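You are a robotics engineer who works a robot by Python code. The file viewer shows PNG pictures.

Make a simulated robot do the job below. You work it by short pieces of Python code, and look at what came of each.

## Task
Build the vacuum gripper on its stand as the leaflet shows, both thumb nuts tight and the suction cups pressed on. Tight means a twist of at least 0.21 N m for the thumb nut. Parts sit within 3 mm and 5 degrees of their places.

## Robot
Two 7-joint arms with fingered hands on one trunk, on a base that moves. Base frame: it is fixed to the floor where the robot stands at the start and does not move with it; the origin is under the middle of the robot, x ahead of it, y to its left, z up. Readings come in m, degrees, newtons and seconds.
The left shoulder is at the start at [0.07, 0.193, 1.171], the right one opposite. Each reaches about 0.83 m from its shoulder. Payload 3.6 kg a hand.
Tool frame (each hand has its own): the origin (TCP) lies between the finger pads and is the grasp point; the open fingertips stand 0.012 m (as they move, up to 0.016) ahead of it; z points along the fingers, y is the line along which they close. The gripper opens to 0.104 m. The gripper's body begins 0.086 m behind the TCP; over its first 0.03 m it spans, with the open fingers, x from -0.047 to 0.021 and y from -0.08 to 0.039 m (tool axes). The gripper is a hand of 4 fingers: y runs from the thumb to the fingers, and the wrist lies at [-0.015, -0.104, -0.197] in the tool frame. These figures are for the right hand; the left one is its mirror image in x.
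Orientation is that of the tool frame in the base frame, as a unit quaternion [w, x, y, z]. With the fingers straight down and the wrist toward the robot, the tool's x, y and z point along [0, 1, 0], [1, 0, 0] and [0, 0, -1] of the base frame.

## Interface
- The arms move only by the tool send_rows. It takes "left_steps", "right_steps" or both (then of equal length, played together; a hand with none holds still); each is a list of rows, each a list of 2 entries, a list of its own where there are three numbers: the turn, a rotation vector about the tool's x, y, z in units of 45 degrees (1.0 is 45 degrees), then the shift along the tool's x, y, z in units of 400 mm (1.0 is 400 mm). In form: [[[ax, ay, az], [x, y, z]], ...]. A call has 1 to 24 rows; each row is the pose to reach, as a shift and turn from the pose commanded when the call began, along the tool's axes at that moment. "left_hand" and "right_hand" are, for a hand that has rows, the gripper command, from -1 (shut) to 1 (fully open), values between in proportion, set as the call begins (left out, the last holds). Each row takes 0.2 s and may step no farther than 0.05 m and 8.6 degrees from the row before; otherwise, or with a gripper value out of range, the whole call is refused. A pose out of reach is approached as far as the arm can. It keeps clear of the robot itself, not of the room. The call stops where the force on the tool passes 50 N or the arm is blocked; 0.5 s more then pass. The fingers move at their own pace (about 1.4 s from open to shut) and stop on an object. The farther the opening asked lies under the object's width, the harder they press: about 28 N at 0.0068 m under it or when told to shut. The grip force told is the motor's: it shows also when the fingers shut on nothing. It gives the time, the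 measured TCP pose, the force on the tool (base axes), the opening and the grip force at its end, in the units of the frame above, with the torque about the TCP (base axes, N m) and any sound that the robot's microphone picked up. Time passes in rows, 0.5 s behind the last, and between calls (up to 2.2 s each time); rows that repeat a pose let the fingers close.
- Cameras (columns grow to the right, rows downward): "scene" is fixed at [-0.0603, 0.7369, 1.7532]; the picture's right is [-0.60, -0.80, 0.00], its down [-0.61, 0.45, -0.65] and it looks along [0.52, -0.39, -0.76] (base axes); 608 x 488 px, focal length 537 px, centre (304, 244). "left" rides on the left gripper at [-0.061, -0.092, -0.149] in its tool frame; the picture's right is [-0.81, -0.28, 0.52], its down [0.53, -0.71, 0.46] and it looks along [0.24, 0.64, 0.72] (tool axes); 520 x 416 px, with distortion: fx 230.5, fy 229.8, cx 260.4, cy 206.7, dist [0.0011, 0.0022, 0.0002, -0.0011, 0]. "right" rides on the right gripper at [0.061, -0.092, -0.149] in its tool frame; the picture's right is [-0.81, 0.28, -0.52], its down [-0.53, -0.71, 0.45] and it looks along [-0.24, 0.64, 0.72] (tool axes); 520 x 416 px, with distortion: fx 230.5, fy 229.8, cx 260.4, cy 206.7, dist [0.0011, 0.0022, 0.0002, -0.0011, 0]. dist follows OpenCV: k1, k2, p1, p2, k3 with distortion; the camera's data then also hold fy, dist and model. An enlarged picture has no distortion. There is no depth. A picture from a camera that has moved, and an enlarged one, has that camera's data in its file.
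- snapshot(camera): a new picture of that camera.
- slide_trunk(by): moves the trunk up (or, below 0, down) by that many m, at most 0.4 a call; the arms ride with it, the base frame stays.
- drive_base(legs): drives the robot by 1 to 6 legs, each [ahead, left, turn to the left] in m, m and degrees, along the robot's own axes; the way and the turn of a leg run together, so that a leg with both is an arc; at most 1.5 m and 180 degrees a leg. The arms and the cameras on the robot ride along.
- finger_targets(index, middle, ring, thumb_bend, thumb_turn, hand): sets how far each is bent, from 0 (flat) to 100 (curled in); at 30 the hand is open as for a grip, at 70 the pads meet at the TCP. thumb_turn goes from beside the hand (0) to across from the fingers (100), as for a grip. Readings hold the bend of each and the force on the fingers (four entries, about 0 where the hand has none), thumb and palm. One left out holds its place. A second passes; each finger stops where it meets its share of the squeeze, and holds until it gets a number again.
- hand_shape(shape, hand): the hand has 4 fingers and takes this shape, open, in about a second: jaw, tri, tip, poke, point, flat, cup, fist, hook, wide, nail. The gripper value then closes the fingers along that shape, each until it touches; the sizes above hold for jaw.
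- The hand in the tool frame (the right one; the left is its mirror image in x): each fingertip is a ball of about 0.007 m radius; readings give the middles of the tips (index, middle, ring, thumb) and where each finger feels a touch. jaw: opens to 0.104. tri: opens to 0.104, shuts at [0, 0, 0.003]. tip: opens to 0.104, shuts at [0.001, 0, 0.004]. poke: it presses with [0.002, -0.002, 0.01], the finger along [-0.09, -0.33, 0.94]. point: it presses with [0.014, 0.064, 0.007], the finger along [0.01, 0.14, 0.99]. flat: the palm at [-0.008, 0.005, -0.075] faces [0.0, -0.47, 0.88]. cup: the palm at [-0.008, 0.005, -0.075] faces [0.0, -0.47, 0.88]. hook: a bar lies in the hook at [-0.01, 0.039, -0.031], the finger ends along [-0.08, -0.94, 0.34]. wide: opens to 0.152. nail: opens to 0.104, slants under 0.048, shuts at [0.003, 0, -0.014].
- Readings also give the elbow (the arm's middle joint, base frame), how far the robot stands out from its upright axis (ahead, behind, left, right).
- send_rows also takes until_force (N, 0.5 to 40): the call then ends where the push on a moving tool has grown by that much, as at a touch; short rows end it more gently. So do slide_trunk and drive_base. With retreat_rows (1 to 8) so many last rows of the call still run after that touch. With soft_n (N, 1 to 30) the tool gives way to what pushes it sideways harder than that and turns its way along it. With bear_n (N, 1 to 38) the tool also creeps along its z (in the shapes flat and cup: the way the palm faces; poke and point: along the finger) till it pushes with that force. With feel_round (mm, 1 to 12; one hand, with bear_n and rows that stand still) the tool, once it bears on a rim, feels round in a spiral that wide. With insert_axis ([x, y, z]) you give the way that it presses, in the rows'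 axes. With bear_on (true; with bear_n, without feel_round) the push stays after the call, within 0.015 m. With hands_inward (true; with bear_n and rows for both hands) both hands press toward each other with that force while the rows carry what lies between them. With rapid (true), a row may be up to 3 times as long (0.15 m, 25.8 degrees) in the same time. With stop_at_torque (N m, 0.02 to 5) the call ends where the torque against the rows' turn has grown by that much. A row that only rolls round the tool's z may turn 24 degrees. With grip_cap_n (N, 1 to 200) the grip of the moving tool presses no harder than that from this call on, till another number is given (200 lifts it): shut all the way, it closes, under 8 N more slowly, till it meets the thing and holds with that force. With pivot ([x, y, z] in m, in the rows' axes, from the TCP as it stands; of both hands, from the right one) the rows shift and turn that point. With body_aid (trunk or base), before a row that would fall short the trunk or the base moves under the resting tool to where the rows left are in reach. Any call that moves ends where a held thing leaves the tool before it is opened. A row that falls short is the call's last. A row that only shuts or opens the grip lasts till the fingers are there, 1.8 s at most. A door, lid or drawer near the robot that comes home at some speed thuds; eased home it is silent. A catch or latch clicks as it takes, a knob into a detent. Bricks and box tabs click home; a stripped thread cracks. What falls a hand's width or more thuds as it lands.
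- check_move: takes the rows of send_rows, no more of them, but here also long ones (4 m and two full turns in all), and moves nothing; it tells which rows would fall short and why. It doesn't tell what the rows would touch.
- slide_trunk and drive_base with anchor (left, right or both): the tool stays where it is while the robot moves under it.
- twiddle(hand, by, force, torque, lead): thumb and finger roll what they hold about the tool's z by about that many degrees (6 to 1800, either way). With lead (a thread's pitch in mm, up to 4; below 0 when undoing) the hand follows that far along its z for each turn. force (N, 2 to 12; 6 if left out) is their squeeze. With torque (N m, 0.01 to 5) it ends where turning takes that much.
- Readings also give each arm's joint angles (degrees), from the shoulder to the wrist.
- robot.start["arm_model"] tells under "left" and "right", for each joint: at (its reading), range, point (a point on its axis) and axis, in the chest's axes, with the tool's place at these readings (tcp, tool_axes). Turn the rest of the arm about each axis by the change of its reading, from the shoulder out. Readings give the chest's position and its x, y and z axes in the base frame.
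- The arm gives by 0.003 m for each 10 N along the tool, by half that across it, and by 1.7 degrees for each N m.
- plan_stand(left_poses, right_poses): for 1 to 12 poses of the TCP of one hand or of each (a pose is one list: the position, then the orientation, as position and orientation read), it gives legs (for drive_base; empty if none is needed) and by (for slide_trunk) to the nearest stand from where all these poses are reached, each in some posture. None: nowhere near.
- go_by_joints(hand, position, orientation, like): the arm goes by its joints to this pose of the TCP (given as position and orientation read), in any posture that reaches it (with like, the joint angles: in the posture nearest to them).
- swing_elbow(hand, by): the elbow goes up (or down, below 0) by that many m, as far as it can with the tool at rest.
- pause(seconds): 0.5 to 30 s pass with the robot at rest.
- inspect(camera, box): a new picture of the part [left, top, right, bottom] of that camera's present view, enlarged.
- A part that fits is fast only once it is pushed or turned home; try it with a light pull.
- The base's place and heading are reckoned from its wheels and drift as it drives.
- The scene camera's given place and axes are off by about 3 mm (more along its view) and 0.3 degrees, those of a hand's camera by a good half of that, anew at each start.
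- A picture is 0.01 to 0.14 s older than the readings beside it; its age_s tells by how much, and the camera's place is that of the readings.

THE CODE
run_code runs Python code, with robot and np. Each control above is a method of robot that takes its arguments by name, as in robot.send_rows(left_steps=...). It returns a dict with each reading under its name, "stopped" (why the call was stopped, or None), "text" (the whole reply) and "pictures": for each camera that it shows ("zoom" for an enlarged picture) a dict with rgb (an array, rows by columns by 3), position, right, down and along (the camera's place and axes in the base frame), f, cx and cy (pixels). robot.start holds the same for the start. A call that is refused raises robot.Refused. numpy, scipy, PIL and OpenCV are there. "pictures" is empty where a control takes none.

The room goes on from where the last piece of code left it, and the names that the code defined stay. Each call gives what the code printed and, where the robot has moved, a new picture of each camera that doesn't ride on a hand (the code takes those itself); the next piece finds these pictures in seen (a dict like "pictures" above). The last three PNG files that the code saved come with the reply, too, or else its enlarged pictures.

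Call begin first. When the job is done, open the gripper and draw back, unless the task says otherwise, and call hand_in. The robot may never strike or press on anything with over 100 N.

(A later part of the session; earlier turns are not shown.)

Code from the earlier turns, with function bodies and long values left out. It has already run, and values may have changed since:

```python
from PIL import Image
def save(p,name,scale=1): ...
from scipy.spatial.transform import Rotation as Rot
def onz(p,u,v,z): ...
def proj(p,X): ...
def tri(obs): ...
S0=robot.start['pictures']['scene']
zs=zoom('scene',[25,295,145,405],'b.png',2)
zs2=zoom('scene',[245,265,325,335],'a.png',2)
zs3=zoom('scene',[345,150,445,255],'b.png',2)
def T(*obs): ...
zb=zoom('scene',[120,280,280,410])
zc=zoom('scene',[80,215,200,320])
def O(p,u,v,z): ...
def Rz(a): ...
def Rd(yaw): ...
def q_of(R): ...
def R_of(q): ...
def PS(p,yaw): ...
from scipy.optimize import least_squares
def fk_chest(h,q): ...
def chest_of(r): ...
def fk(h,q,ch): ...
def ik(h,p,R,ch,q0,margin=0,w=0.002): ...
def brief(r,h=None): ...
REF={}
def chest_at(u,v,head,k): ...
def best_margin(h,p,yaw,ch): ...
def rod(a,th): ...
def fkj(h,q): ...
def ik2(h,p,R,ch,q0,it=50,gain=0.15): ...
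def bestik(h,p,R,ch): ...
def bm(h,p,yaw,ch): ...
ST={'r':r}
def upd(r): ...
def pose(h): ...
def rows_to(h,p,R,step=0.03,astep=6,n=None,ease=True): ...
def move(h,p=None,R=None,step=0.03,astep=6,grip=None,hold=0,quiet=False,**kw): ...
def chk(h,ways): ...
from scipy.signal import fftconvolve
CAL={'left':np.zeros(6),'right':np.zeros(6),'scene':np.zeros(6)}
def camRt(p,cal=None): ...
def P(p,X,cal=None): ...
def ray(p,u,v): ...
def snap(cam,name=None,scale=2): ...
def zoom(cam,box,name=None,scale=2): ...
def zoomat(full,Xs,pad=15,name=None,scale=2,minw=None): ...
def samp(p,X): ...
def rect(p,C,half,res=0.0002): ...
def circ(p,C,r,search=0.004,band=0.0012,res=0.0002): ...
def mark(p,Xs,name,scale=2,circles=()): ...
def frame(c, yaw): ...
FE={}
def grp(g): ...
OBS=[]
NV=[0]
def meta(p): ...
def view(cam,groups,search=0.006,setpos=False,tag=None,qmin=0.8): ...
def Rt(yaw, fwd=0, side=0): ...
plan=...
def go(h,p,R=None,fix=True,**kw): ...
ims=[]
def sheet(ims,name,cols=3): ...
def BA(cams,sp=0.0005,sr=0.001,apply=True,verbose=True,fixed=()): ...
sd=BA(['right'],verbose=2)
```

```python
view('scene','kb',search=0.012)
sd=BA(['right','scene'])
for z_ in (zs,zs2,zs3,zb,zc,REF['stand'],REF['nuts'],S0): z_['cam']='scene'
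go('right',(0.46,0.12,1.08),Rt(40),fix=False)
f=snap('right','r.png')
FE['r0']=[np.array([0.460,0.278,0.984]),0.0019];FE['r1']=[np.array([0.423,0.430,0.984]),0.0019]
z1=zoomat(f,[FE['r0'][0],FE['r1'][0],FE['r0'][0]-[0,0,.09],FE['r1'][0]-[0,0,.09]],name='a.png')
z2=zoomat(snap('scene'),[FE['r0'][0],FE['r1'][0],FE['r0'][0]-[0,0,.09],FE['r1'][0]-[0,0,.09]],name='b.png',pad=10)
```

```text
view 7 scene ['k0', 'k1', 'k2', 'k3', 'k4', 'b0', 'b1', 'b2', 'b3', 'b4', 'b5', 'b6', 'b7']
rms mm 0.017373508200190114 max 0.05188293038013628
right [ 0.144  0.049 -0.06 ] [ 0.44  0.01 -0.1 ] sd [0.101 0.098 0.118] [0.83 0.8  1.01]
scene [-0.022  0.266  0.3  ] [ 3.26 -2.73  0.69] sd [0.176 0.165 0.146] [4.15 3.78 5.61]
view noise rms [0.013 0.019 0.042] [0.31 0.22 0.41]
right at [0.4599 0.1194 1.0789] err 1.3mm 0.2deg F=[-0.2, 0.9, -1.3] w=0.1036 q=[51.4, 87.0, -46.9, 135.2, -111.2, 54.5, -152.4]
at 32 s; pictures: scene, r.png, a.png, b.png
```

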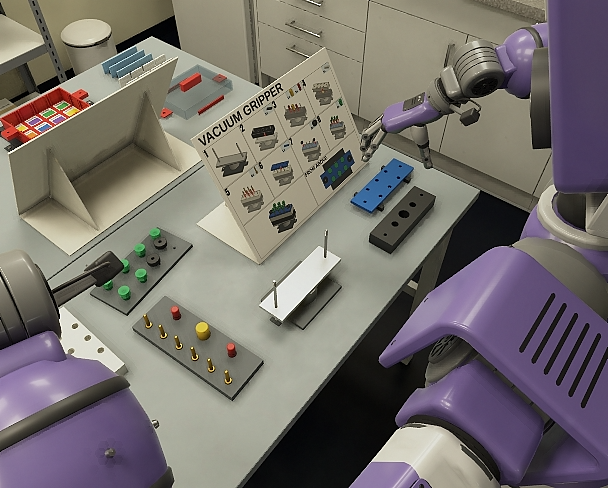

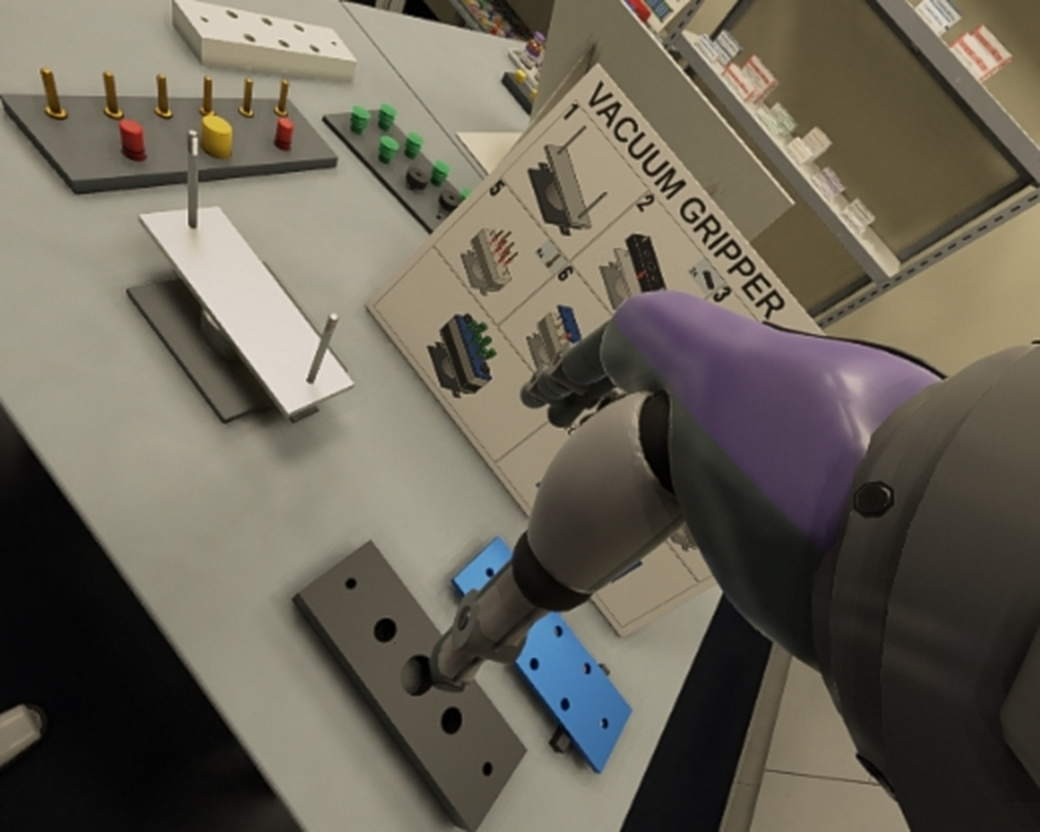

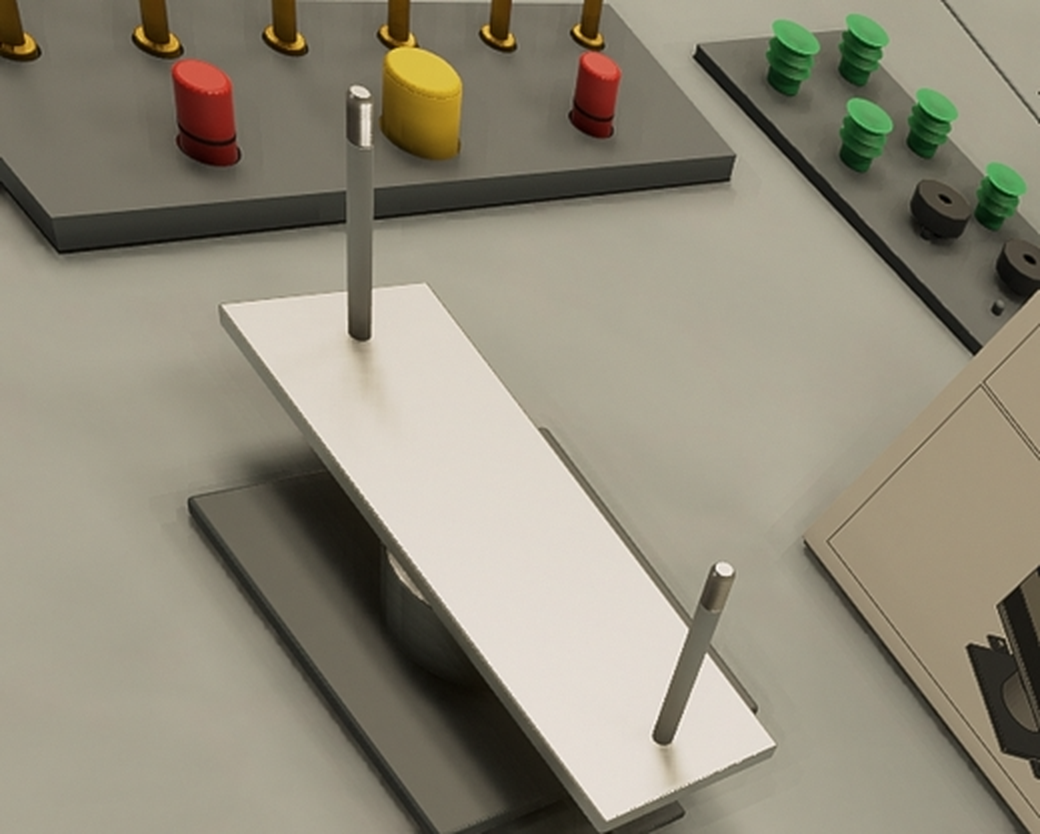

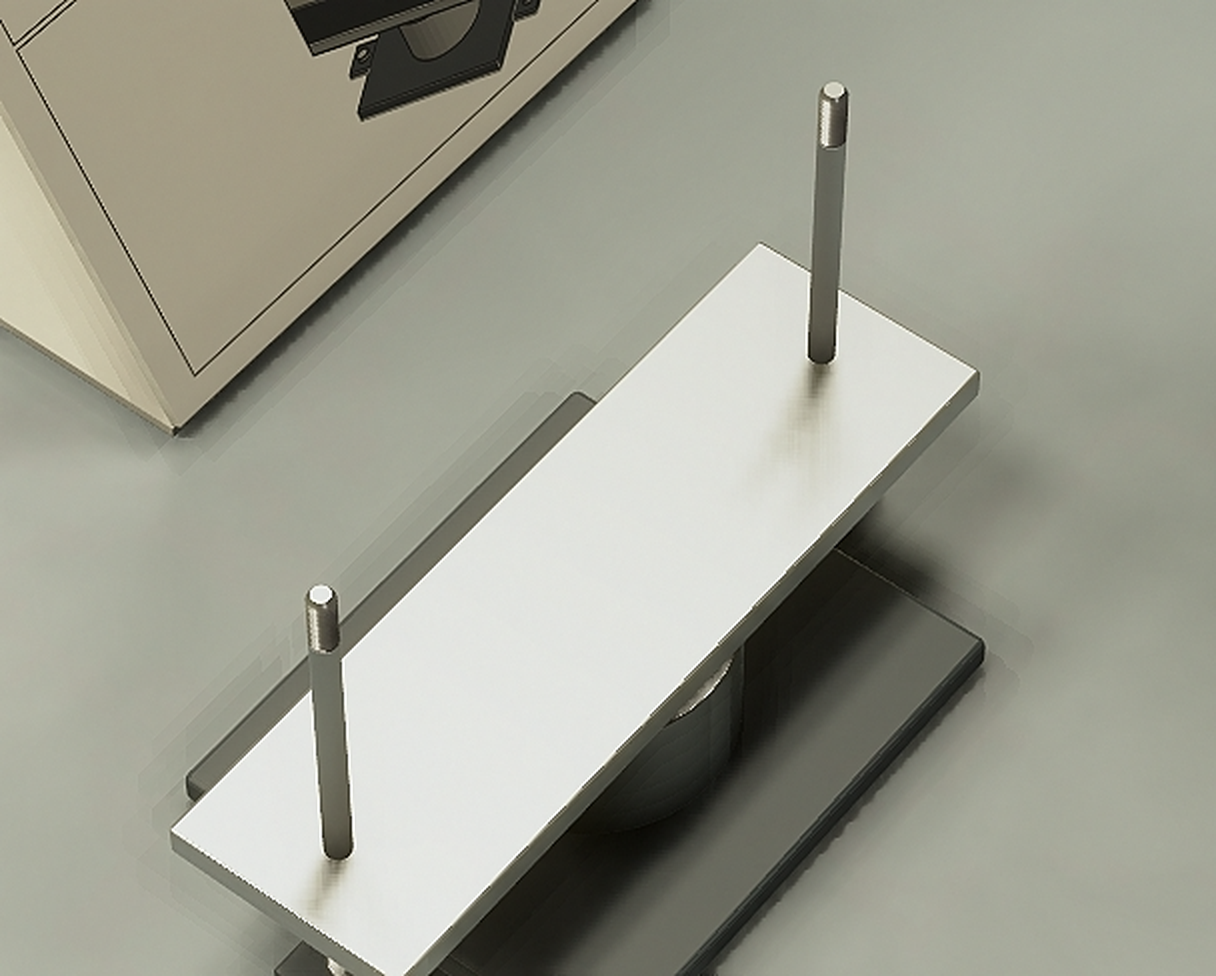

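```python
for nm,a,b in [('r0',(723,569),(834,90)),('r1',(359,92),(321,594))]:
    X,e=T((z1,*a),(z2,*b));print(nm,X,e);FE[nm][0]=X
print('plate',T((z1,775,744),(z2,760,243)),T((z1,607,820),(z2,979,372)),T((z1,426,284),(z2,171,830)))
print('rodbase',T((z1,663,739),(z2,821,356)),T((z1,360,335),(z2,338,850)))
def blob(z,X,r,search=0.003,res=0.0001):
    im=rect(z,X,r+search+0.002,res)
    if np.isnan(im).any(): return None
    g=im.min(2);n=int((r+0.001)/res);a=np.arange(-n,n+1)*res;rr_=np.hypot(a[:,None],a[None,:])
    k=(rr_<r)/np.sum(rr_<r)-((rr_>r+0.0002)&(rr_<r+0.001))/np.sum((rr_>r+0.0002)&(rr_<r+0.001))
    sc=fftconvolve(g,k,'valid');i,j=np.unravel_index(sc.argmax(),sc.shape);c=(sc.shape[0]-1)/2
    C=np.array(X)+np.array([-(i-c)*res,-(j-c)*res,0]);return dict(C=C,r=r,q=sc.max(),uv=P(z,C))
def rodview(f,vid,name=None):
    ims=[]
    for k in ('r0','r1'):
        uv=P(f,FE[k][0]);H,W=f['rgb'].shape[:2]
        if not(8<uv[0]<W-8 and 8<uv[1]<H-8): continue
        z=zoomat(f,[FE[k][0]]);v=blob(z,FE[k][0],0.0017)
        if v is None: continue
        print(k,(v['C']-FE[k][0])*1000,round(v['q']))
        if v['q']>50: OBS.append((vid,meta(z),k,v['uv']))
        im=mark(z,[],None,scale=3,circles=[(v['C'],v['r'])]);u,w=(v['uv']*3).astype(int);ims.append(im[max(w-120,0):w+120,max(u-120,0):u+120])
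    return ims
f=view('right','k');ims=rodview(f,NV[0])
fs=snap('scene');NV[0]+=1;ims+=rodview(fs,NV[0])
# scene-only features from earlier enlargements
def addscene(z,k,u,v,h,r):
    X=onz(z,u/2,v/2,h);c=circ(z,X,r,search=0.002);print(k,c['C'],round(c['r']*1000,2),c['q']);FE[k]=[c['C'],c['r']]
    OBS.append((0,meta(z),k,c['uv']));return c
cs=[addscene(zs,f'w{i}',*q,0.8803,0.0039 if i<2 else 0.0066) for i,q in enumerate([(343,232),(788,660),(520,275),(632,381),(748,491),(372,389),(484,498),(600,612)])]
cs=[addscene(zc,f'c{i}',*q,0.886,0.011) for i,q in enumerate([(746,159),(603,302),(451,451),(290,608),(615,538),(456,699)])]
mark(zc,[],'b.png',circles=[(c['C'],c['r']) for c in cs])
sheet(ims,'s.png',4)
```

```text
r0 [0.4673 0.2806 0.981 ] [0.0, 0.0]
r1 [0.4275 0.4312 0.9808] [0.02, 0.02]
plate (array([0.4987, 0.2723, 0.8991]), [0.12, 0.12]) (array([0.4445, 0.2575, 0.8987]), [0.61, 0.61]) (array([0.4509, 0.4547, 0.898 ]), [0.15, 0.15])
rodbase (array([0.4677, 0.2805, 0.8978]), [0.22, 0.22]) (array([0.4277, 0.4316, 0.8981]), [0.27, 0.27])
view 8 right ['k0', 'k1', 'k2', 'k3', 'k4']
r0 [ 0.1 -0.3  0. ] 97
r1 [0.3 0.2 0. ] 91
r0 [-0.2  0.1  0. ] 78
r1 [-0.2  0.1  0. ] 103
w0 [0.6646 0.7797 0.8803] 3.79 1.0
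w1 [0.5122 0.7447 0.8803] 3.8 1.0
w2 [0.6315 0.7536 0.8803] 6.39 1.0
w3 [0.5925 0.7447 0.8803] 6.37 1.0
w4 [0.5534 0.7357 0.8803] 6.38 0.9861111111111112
w5 [0.6235 0.7887 0.8803] 6.37 0.9861111111111112
w6 [0.5845 0.7798 0.8803] 6.37 0.9861111111111112
w7 [0.5454 0.7708 0.8803] 6.37 0.9861111111111112
c0 [0.7513 0.5254 0.886 ] 10.95 0.9166666666666666
c1 [0.7312 0.5714 0.886 ] 10.97 0.8888888888888888
c2 [0.712  0.6175 0.886 ] 10.95 0.9305555555555556
c3 [0.6929 0.6636 0.886 ] 10.96 0.9444444444444444
c4 [0.6678 0.5991 0.886 ] 10.98 0.9583333333333334
c5 [0.6486 0.6452 0.886 ] 10.99 1.0
at 32 s; pictures: b.png, s.png
```

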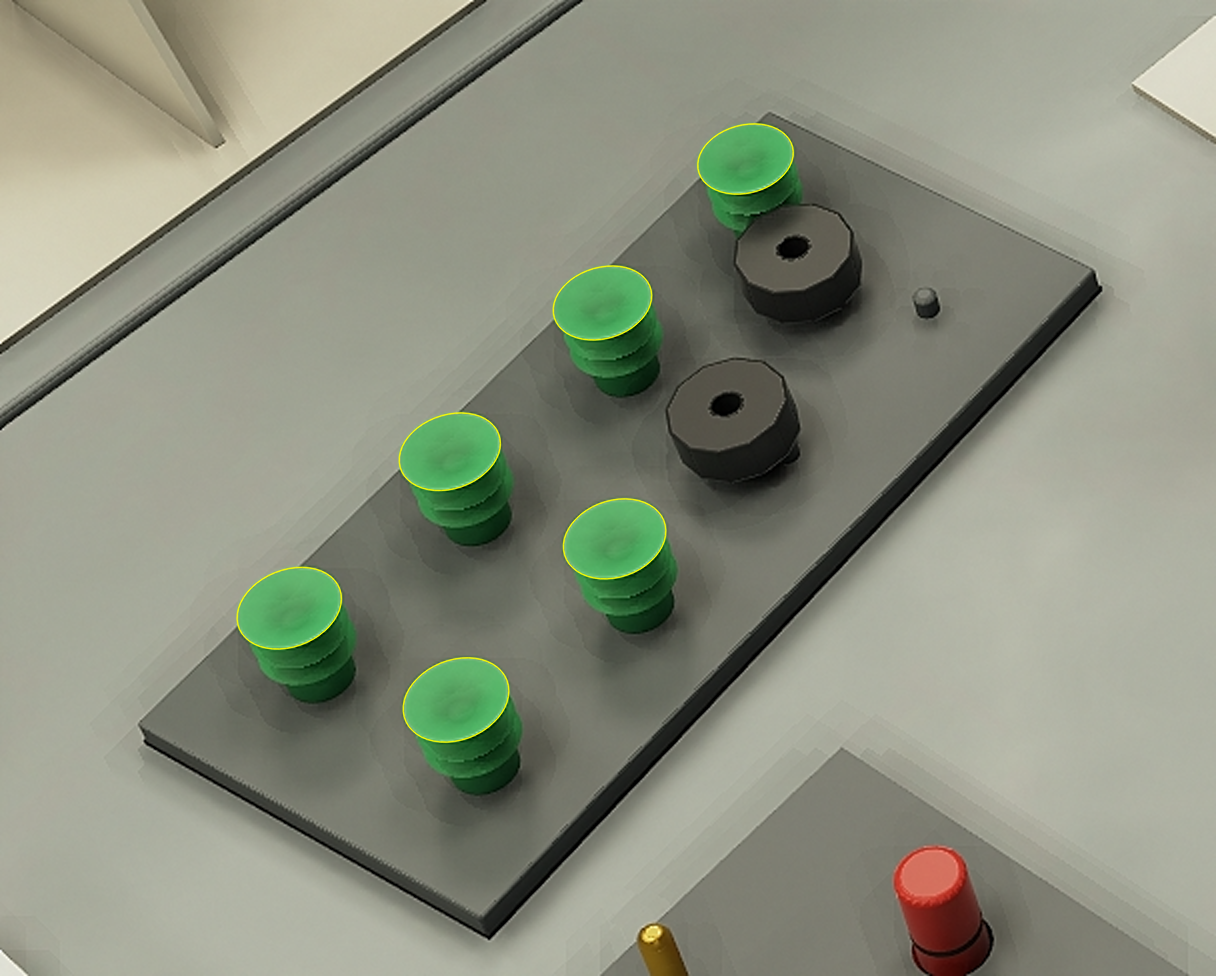

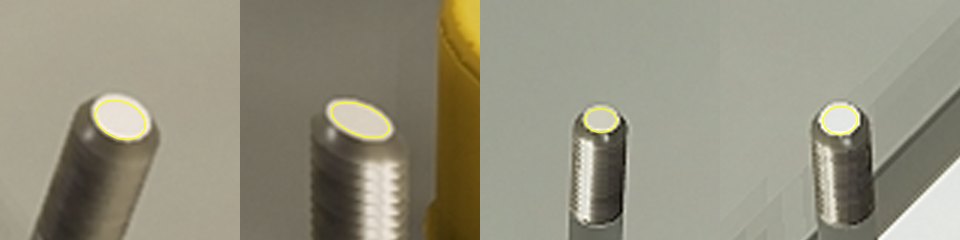

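```python
def rodview(f,vid,r=0.0019):
    ims=[]
    for k in ('r0','r1'):
        uv=P(f,FE[k][0]);H,W=f['rgb'].shape[:2]
        if not(8<uv[0]<W-8 and 8<uv[1]<H-8): continue
        z=zoomat(f,[FE[k][0]]);v=blob(z,FE[k][0],r)
        if v is None: continue
        print(k,(v['C']-FE[k][0])*1000,round(v['q']))
        if v['q']>50: OBS.append((vid,meta(z),k,v['uv']))
        im=mark(z,[],None,scale=3,circles=[(v['C'],v['r'])]);u,w=(v['uv']*3).astype(int);ims.append(im[max(w-120,0):w+120,max(u-120,0):u+120])
    return ims
ims=[];fs_=[]
for p,R in [((0.47,0.24,1.10),Rt(20)),((0.46,0.36,1.12),Rt(30)),((0.50,0.30,1.06),Rt(60))]:
    go('right',p,R,fix=False); f=view('right','wckb'); ims+=rodview(f,NV[0]); fs_.append(f['rgb'])
sheet(ims,'s.png',6);sheet(fs_,'t.png')
sd=BA(['right','scene'],verbose=2)
for k in sd: print(k,FE[k][0],round(FE[k][1]*1000,2),(sd[k]*1000).round(2))
```

```text
right at [0.4707 0.2402 1.1   ] err 0.7mm 0.1deg F=[0.4, 0.0, -0.1] w=0.1036 q=[66.5, 50.7, -53.9, 135.2, -133.4, 95.7, -116.9]
view 10 right ['w0', 'w2', 'w3', 'w4', 'w5', 'w6', 'c1', 'c2', 'c3', 'c4', 'c5', 'k1', 'k2', 'k3', 'k4', 'b0', 'b1', 'b2', 'b3', 'b4', 'b5', 'b6', 'b7']
r0 [-1.  -0.8  0. ] 53
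r1 [-0.6 -1.6  0. ] 104
right at [0.4586 0.361  1.1202] err 1.7mm 0.3deg F=[0.1, 0.0, 0.5] w=0.1036 q=[75.9, 29.1, -61.1, 123.5, -134.6, 99.7, -118.8]
view 11 right ['w0', 'w1', 'w2', 'w3', 'w4', 'w5', 'w6', 'w7', 'c0', 'c1', 'c2', 'c3', 'c4', 'c5', 'b1', 'b7']
r0 [-0.1  0.9  0. ] 119
r1 [-0.2  0.8  0. ] 118
right at [0.5008 0.2968 1.0584] err 3.7mm 0.0deg F=[-0.7, 0.4, 0.3] w=0.1036 q=[67.6, 47.6, -59.2, 115.6, -116.5, 68.1, -164.4]
view 12 right ['w0', 'w1', 'w2', 'w3', 'w4', 'w6', 'w7', 'c1', 'c2', 'c3', 'c4', 'c5']
r0 [-1.4 -1.1  0. ] 85
r1 [-1.4 -1.6  0. ] 131
rms mm 0.019957122401403155 max 0.08711257071062338
right [ 0.133  0.142 -0.14 ] [ 0.23  0.25 -0.4 ] sd [0.06  0.074 0.059] [0.7  0.64 0.8 ]
scene [0.092 0.277 0.281] [ 3.65 -0.43  1.7 ] sd [0.074 0.063 0.069] [1.34 1.55 1.67]
 view 1 [0.01 0.01 0.  ] [-0.43 -0.   -0.14]
 view 2 [ 0.03 -0.04  0.02] [ 0.07 -0.2   0.1 ]
 view 3 [-0.02  0.02  0.05] [-0.43  0.05  0.57]
 view 4 [-0.02  0.02  0.06] [ 0.21 -0.02  0.02]
 view 5 [-0.   -0.   -0.07] [ 0.27 -0.15 -0.44]
 view 6 [ 0.01  0.01 -0.04] [ 0.44  0.5  -0.51]
 view 8 [-0.03  0.02  0.  ] [-0.61 -0.47 -0.1 ]
 view 10 [-0.04 -0.    0.02] [0.02 0.53 1.41]
 view 11 [-0.02  0.   -0.  ] [-0.2  -0.75 -0.75]
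 view 12 [ 0.09 -0.03 -0.05] [0.67 0.47 0.28]
k0 [ 0.4887 -0.0233  0.8803] 3.86 [0.63 0.59 0.88]
k1 [0.4784 0.0154 0.8803] 7.97 [0.62 0.59 0.88]
k2 [0.4686 0.0522 0.8802] 12.47 [0.61 0.58 0.88]
k3 [0.4589 0.0889 0.8802] 7.97 [0.61 0.59 0.88]
k4 [0.4486 0.1276 0.88  ] 3.89 [0.6  0.59 0.89]
b0 [ 0.5985 -0.0621  0.8703] 3.83 [0.72 0.64 0.92]
b1 [0.5579 0.0887 0.8702] 3.87 [0.66 0.61 0.9 ]
b2 [ 0.5712 -0.03    0.8703] 4.56 [0.69 0.62 0.9 ]
b3 [0.5608 0.0087 0.8703] 4.57 [0.67 0.61 0.9 ]
b4 [0.5504 0.0473 0.8702] 4.57 [0.66 0.61 0.9 ]
b5 [ 0.606  -0.0207  0.8703] 4.56 [0.72 0.63 0.91]
b6 [0.5956 0.018  0.8703] 4.57 [0.7  0.62 0.91]
b7 [0.5852 0.0567 0.8702] 4.58 [0.68 0.62 0.9 ]
r0 [0.4672 0.2799 0.98  ] 1.9 [0.61 0.65 0.91]
r1 [0.4271 0.4307 0.98  ] 1.9 [0.67 0.75 0.96]
w0 [0.6637 0.7788 0.8802] 3.79 [1.05 1.22 1.21]
w1 [0.5116 0.7439 0.8799] 3.8 [0.94 1.13 1.15]
w2 [0.6307 0.7527 0.8801] 6.39 [1.01 1.18 1.18]
w3 [0.5917 0.7438 0.8801] 6.37 [0.98 1.15 1.16]
w4 [0.5527 0.7348 0.88  ] 6.38 [0.95 1.13 1.15]
w5 [0.6226 0.7878 0.8801] 6.37 [1.03 1.22 1.2 ]
w6 [0.5836 0.7789 0.88  ] 6.37 [1.   1.19 1.18]
w7 [0.5446 0.7699 0.88  ] 6.37 [0.98 1.17 1.17]
c0 [0.7529 0.5242 0.8836] 10.95 [1.01 0.96 1.16]
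c1 [0.7328 0.5703 0.8835] 10.97 [0.98 1.   1.14]
c2 [0.7135 0.6165 0.8834] 10.95 [0.99 1.04 1.15]
c3 [0.6943 0.6626 0.8833] 10.96 [1.   1.09 1.16]
c4 [0.6693 0.598  0.8833] 10.98 [0.93 1.   1.12]
c5 [0.65   0.6442 0.8832] 10.99 [0.95 1.05 1.13]
at 37 s; pictures: scene, s.png, t.png
```

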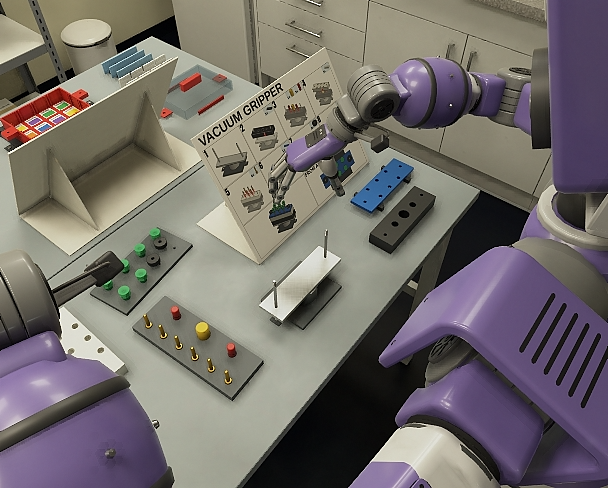

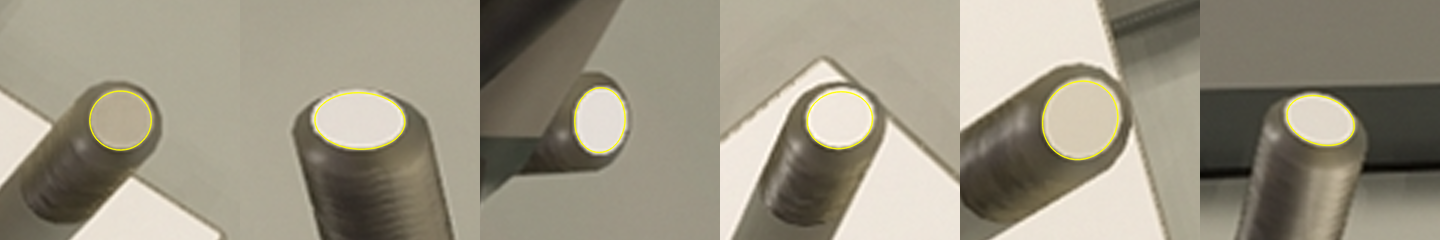

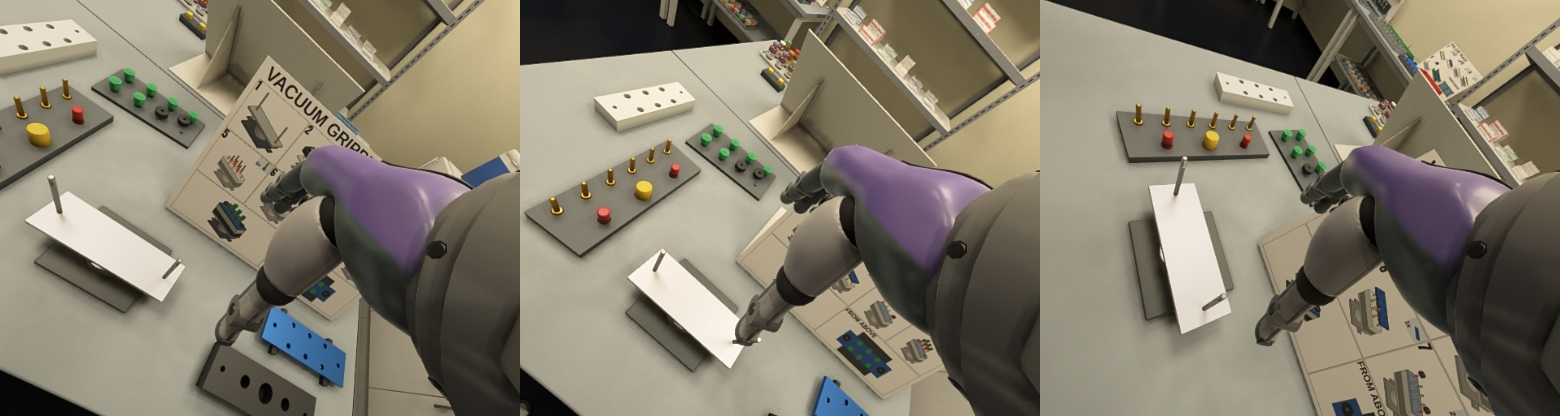

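```python
go('right',(0.49,0.20,1.08),Rt(30),fix=False)
def still(h,n=1,grip=None,**kw):
    a={h+'_steps':[[[0,0,0],[0,0,0]]]*n}
    if grip is not None: a[h+'_hand']=grip
    return upd(robot.send_rows(**a,**kw))
ims=[];ims2=[]
for sh in ('jaw','tri','tip','nail'):
    r=upd(robot.hand_shape(shape=sh,hand='right'))
    for g in (0.1,-0.5,-0.9):
        r=still('right',1,g); print(sh,g,r['right_grip_width'],r['right_fingertips'],r['right_bend'])
        if g==-0.5:
            fs=snap('scene');p,R=pose('right');ims.append(zoomat(fs,[p+[0,0,0.04]],minw=110)['rgb']);ims2.append(zoom('right',[160,130,360,290])['rgb'])
sheet(ims,'s.png',2);sheet(ims2,'t.png',2)
```

```text
right at [0.4907 0.2026 1.0822] err 3.5mm 0.2deg F=[-0.2, -0.1, -0.2] w=0.1036 q=[63.5, 62.8, -53.7, 131.4, -126.9, 76.8, -132.8]
jaw 0.1 0.053 [[0.0063, 0.0329, 0.0041], [-0.0111, 0.0359, 0.003], [-0.0269, 0.0361, -0.0004], [0.0, -0.0306, 0.0025]] [50.0, 48.0, 48.0, 51.0, 100.0]
jaw -0.5 0.0248 [[0.0059, 0.0187, 0.0038], [-0.0107, 0.0196, 0.0037], [-0.0269, 0.0206, 0.0002], [0.0, -0.0203, 0.003]] [61.0, 60.0, 60.0, 61.0, 100.0]
jaw -0.9 0.0032 [[0.0061, 0.0089, 0.0046], [-0.0114, 0.0086, 0.003], [-0.0273, 0.0099, 0.0012], [0.0008, -0.007, 0.0017]] [69.0, 69.0, 68.0, 69.0, 100.0]
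tri 0.1 0.057 [[0.0081, 0.0362, 0.0038], [-0.0095, 0.0347, 0.0042], [-0.0256, -0.0075, -0.0553], [0.0006, -0.0362, 0.0026]] [48.0, 48.0, 95.0, 48.0, 100.0]
tri -0.5 0.0236 [[0.0075, 0.0196, 0.0037], [-0.0088, 0.0192, 0.0038], [-0.0252, -0.0066, -0.056], [0.0, -0.0202, 0.0035]] [60.0, 61.0, 95.0, 62.0, 100.0]
tri -0.9 0.0073 [[0.0081, 0.0057, 0.0022], [-0.0086, 0.0061, 0.0025], [-0.0247, -0.0074, -0.0572], [0.0011, -0.0046, -0.0003]] [71.0, 71.0, 96.0, 66.0, 100.0]
tip 0.1 0.0549 [[0.0005, 0.0348, 0.0041], [-0.009, -0.0042, -0.0471], [-0.0249, -0.0064, -0.0551], [-0.0001, -0.0359, 0.0025]] [48.0, 93.0, 95.0, 50.0, 100.0]
tip -0.5 0.0225 [[0.0002, 0.0185, 0.0042], [-0.009, -0.0042, -0.0471], [-0.0249, -0.0064, -0.0551], [0.0, -0.0198, 0.0033]] [61.0, 93.0, 95.0, 62.0, 100.0]
tip -0.9 0.005 [[0.0007, 0.009, 0.004], [-0.009, -0.0042, -0.0471], [-0.0249, -0.0064, -0.0551], [0.0007, -0.0101, 0.0027]] [68.0, 93.0, 95.0, 68.0, 100.0]
nail 0.1 0.057 [[0.0005, 0.0367, -0.0074], [-0.009, -0.0042, -0.0471], [-0.0249, -0.0064, -0.0551], [0.0002, -0.0361, -0.0075]] [52.0, 93.0, 95.0, 38.0, 100.0]
nail -0.5 0.0253 [[0.0025, 0.0189, -0.0144], [-0.009, -0.0042, -0.0471], [-0.0244, -0.0073, -0.056], [0.0026, -0.0199, -0.0152]] [71.0, 93.0, 95.0, 50.0, 100.0]
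nail -0.9 0.0044 [[0.0038, 0.0054, -0.015], [-0.0093, -0.0045, -0.0484], [-0.0246, -0.0065, -0.057], [0.0014, -0.0091, -0.0166]] [76.0, 94.0, 96.0, 100.0, 100.0]
at 60 s; pictures: scene, s.png, t.png
```

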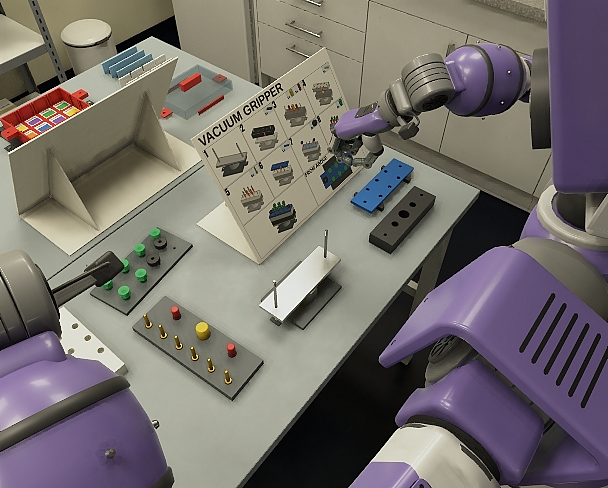

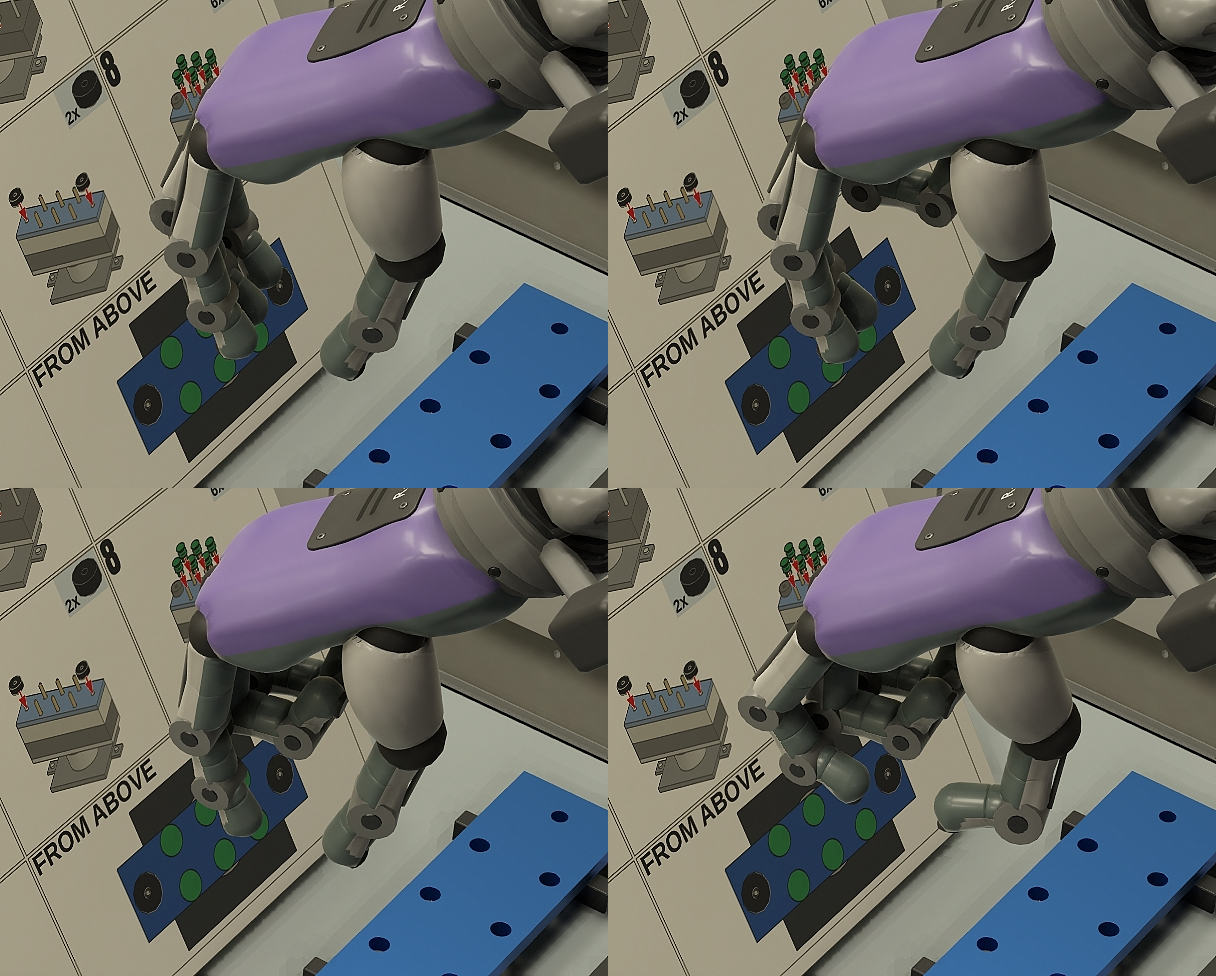

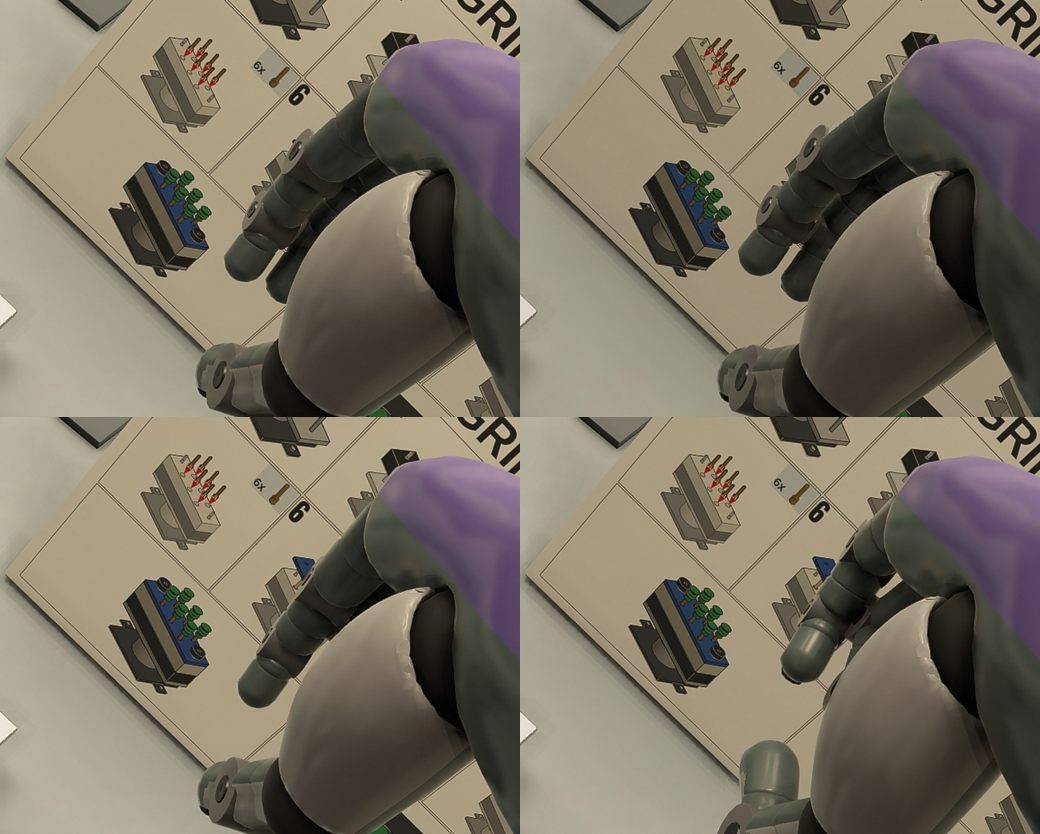

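```python
def W2G(w): return float(np.clip(w/0.052-1,-1,1))
RC=(FE['r0'][0]+FE['r1'][0])/2; d=FE['r1'][0]-FE['r0'][0]; RY=np.degrees(np.arctan2(-d[0],d[1])); print(RC,RY)
KC=(FE['k0'][0]+FE['k4'][0])/2; d=FE['k4'][0]-FE['k0'][0]; KY=np.degrees(np.arctan2(-d[0],d[1])); print(KC,KY)
upd(robot.hand_shape(shape='jaw',hand='right'))
gp=KC+Rd(KY)@np.array([0.004,0,0])
go('right',(gp[0],gp[1],1.0),KY,grip=W2G(0.076))
go('right',(gp[0],gp[1],0.90),KY)
print(ST['r']['right_fingertips'])
f=snap('right','r.png'); zoomat(snap('scene'),[KC],minw=120,name='a.png')
```

```text
[0.4471 0.3553 0.98  ] 14.882278132486377
[0.4687 0.0521 0.8802] 14.872756445371868
right at [0.4685 0.0555 1.001 ] err 1.4mm 0.2deg F=[0.7, 0.5, -0.2] w=0.0774 q=[43.2, 91.4, -58.6, 133.9, -142.1, 49.3, -116.3]
right at [0.4668 0.0562 0.8995] err 1.0mm 0.3deg F=[-0.5, 0.7, -0.2] w=0.0774 q=[34.3, 81.2, -64.5, 122.9, -160.8, 43.0, -108.2]
[[0.0067, 0.0446, 0.0035], [-0.0108, 0.0447, 0.0036], [-0.0278, 0.0469, 0.0001], [0.0, -0.0449, 0.0035]]
at 66 s; pictures: scene, r.png, a.png
```

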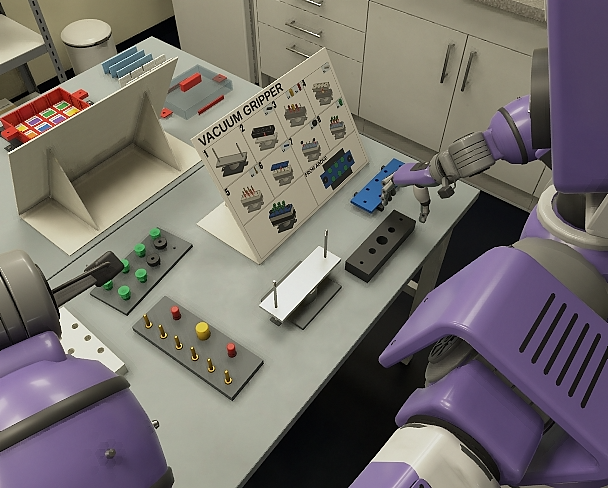

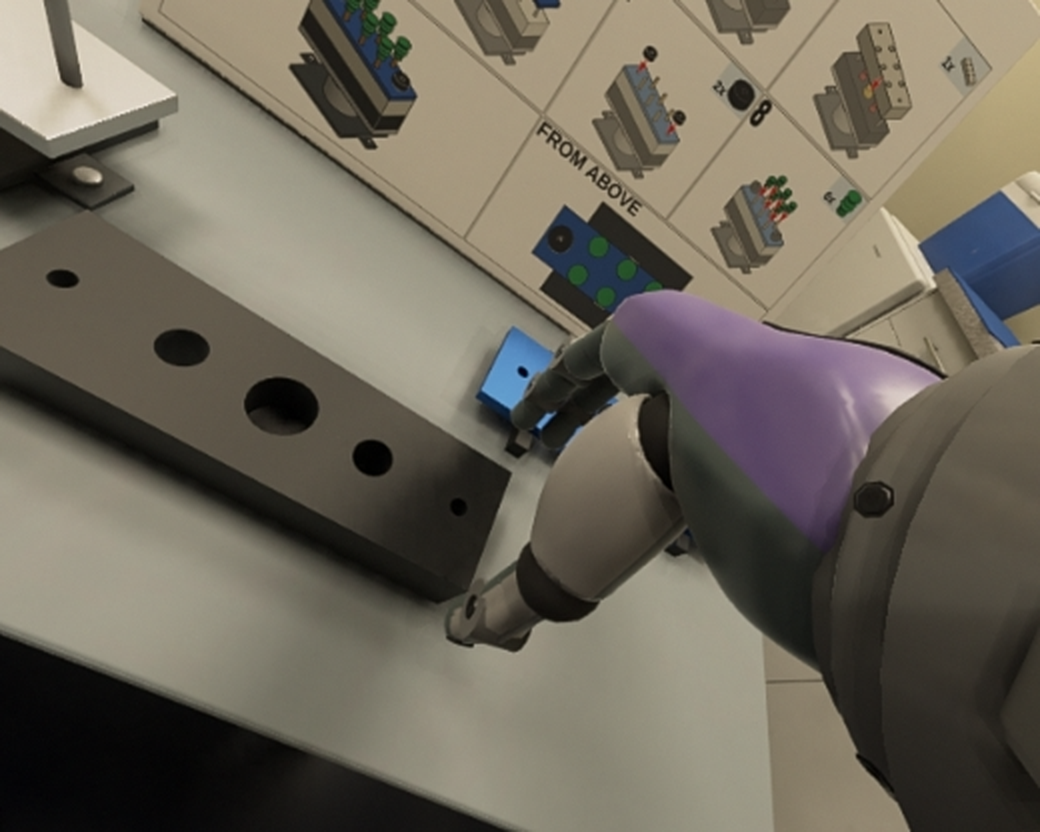

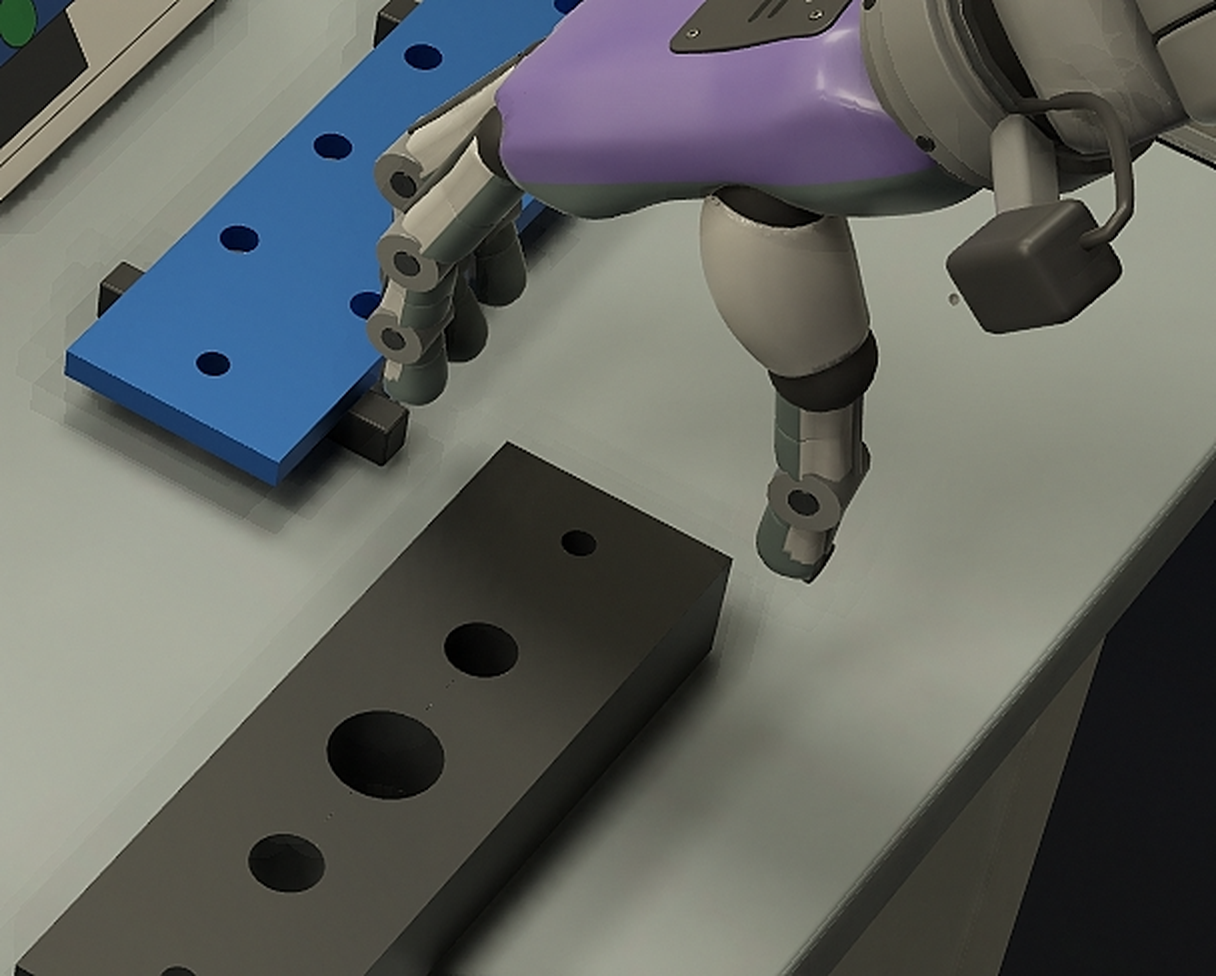

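```python
print(ST['r']['text'])
f0=snap('right')
go('right',(gp[0],gp[1],0.97),KY)
fs=snap('scene')
def refind(fs,g,search=0.004):
    z=zoomat(fs,[FE[k][0] for k in grp(g)],pad=12);o={}
    for k in grp(g):
        v=circ(z,FE[k][0],FE[k][1],search=search)
        o[k]=None if v is None else (((v['C']-FE[k][0])[:2]*1000).round(1).tolist(),round(v['q'],2))
    print(o)
refind(fs,'b');refind(fs,'c')
for k,(u,v) in {'k0':(458,507),'k1':(372,457),'k2':(281,406),'k3':(181,347),'k4':(62,278)}.items():
    X=onz(f0,u/2,v/2,0.8802);print(k,X,X-FE[k][0]); FE[k][0]=X
OBS=[o for o in OBS if o[2][0]!='k']+[(o[0],o[1],'K'+o[2][1:],o[3]) for o in OBS if o[2][0]=='k']
fb=frame(KC,KY)
for i,a in enumerate([-0.078,-0.038,0,0.038,0.078]): FE[f'K{i}']=[fb(a,0),FE[f'k{i}'][1]]
view('scene','k',setpos=True)
for k in grp('k'): print(k,FE[k])
```

```text
t: 66.3
left_position: [0.3125, 0.7928, 1.2684]
left_orientation: [0.001, 0.61, 0.792, -0.001]
left_contact_force: [0.6, -0.6, 0.3]
left_mean force: [0.6, -0.01, -0.06]
left_torque: [0.02, 0.0, 0.01]
left_grip_width: 0.1037
left_gripper_force: 0.0
left_shape: jaw
left_bend: [30.0, 30.0, 30.0, 30.0, 97.0]
left_finger forces: [0.0, 0.1, 0.1, 0.0, 0.0, 0.0]
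left_fingertips: [[-0.0067, 0.0567, 0.0035], [0.0109, 0.0585, 0.0041], [0.0278, 0.0603, 0.0005], [0.0003, -0.0599, 0.0016]]
left_joint angles: [31.2, 91.1, 8.7, 106.4, 89.2, -83.2, 16.7]
left_elbow: [-0.0438, 0.7677, 1.322]
right_position: [0.4668, 0.0562, 0.8995]
right_orientation: [-0.001, 0.608, 0.794, 0.0]
right_contact_force: [-0.5, 0.7, -0.2]
right_mean force: [-0.59, -0.06, 0.37]
right_torque: [-0.02, 0.01, 0.05]
right_grip_width: 0.0774
right_gripper_force: 0.1
right_shape: jaw
right_bend: [41.0, 41.0, 41.0, 40.0, 99.0]
right_finger forces: [0.1, 0.0, 0.0, 0.0, 0.0, 0.1]
right_fingertips: [[0.0067, 0.0446, 0.0035], [-0.0108, 0.0447, 0.0036], [-0.0278, 0.0469, 0.0001], [0.0, -0.0449, 0.0035]]
right_joint angles: [34.3, 81.2, -64.5, 122.9, -160.8, 43.0, -108.2]
right_elbow: [0.2291, -0.1928, 1.2411]
right joints allow a turn about the tool's z of: [10.0, -20.0]
trunk travel left (down, up): [-0.525, 0.011]
robot x, y, heading: [0.0485, 0.2706, 14.6]
stands out: [0.463, 0.26, 0.563, 0.565]
chest position: [0.0437, 0.2701, 1.3067]
chest axes: [[0.9528, 0.2525, -0.1682], [-0.2562, 0.9666, 0.0], [0.1626, 0.0431, 0.9857]]
right at [0.4674 0.0567 0.9692] err 1.1mm 0.3deg F=[0.8, -1.0, -0.4] w=0.0774 q=[39.2, 88.5, -59.8, 131.2, -148.2, 47.3, -113.8]
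{'b0': ([-0.1, -0.1], 0.76), 'b1': ([0.1, -0.1], 1.0), 'b2': ([-0.0, -0.1], 1.0), 'b3': ([0.0, -0.1], 0.94), 'b4': ([0.0, -0.1], 0.96), 'b5': ([-3.0, -0.6], 0.31), 'b6': ([0.1, -0.1], 0.86), 'b7': ([0.1, -0.1], 0.85)}
{'c0': ([-0.0, 0.0], 0.92), 'c1': ([-0.0, 0.1], 0.97), 'c2': ([-0.0, 0.0], 0.71), 'c3': ([-4.5, 0.3], 0.32), 'c4': ([-0.0, 0.0], 0.99), 'c5': ([-0.0, -0.0], 1.0)}
k0 [0.4596 0.0686 0.8802] [-0.0292  0.0919 -0.0001]
k1 [0.4493 0.1073 0.8802] [-0.0291  0.0919 -0.0001]
k2 [0.4391 0.1437 0.8802] [-0.0295  0.0915  0.    ]
k3 [0.4298 0.1803 0.8802] [-0.0291  0.0914  0.    ]
k4 [0.4198 0.2187 0.8802] [-0.0288  0.0911  0.0002]
view 13 scene ['k0', 'k1', 'k2', 'k3', 'k4']
k0 [array([0.4607, 0.0686, 0.8802]), np.float64(0.003832468949612181)]
k1 [array([0.4504, 0.1073, 0.8802]), np.float64(0.007930817176531038)]
k2 [array([0.4406, 0.144 , 0.8802]), np.float64(0.012436550129695642)]
k3 [array([0.4308, 0.1809, 0.8802]), np.float64(0.0079801996855212)]
k4 [array([0.4205, 0.2196, 0.8802]), np.float64(0.0038970352889414195)]
at 69 s; pictures: scene, 161_zoom.png, 162_zoom.png, 164_zoom.png
```

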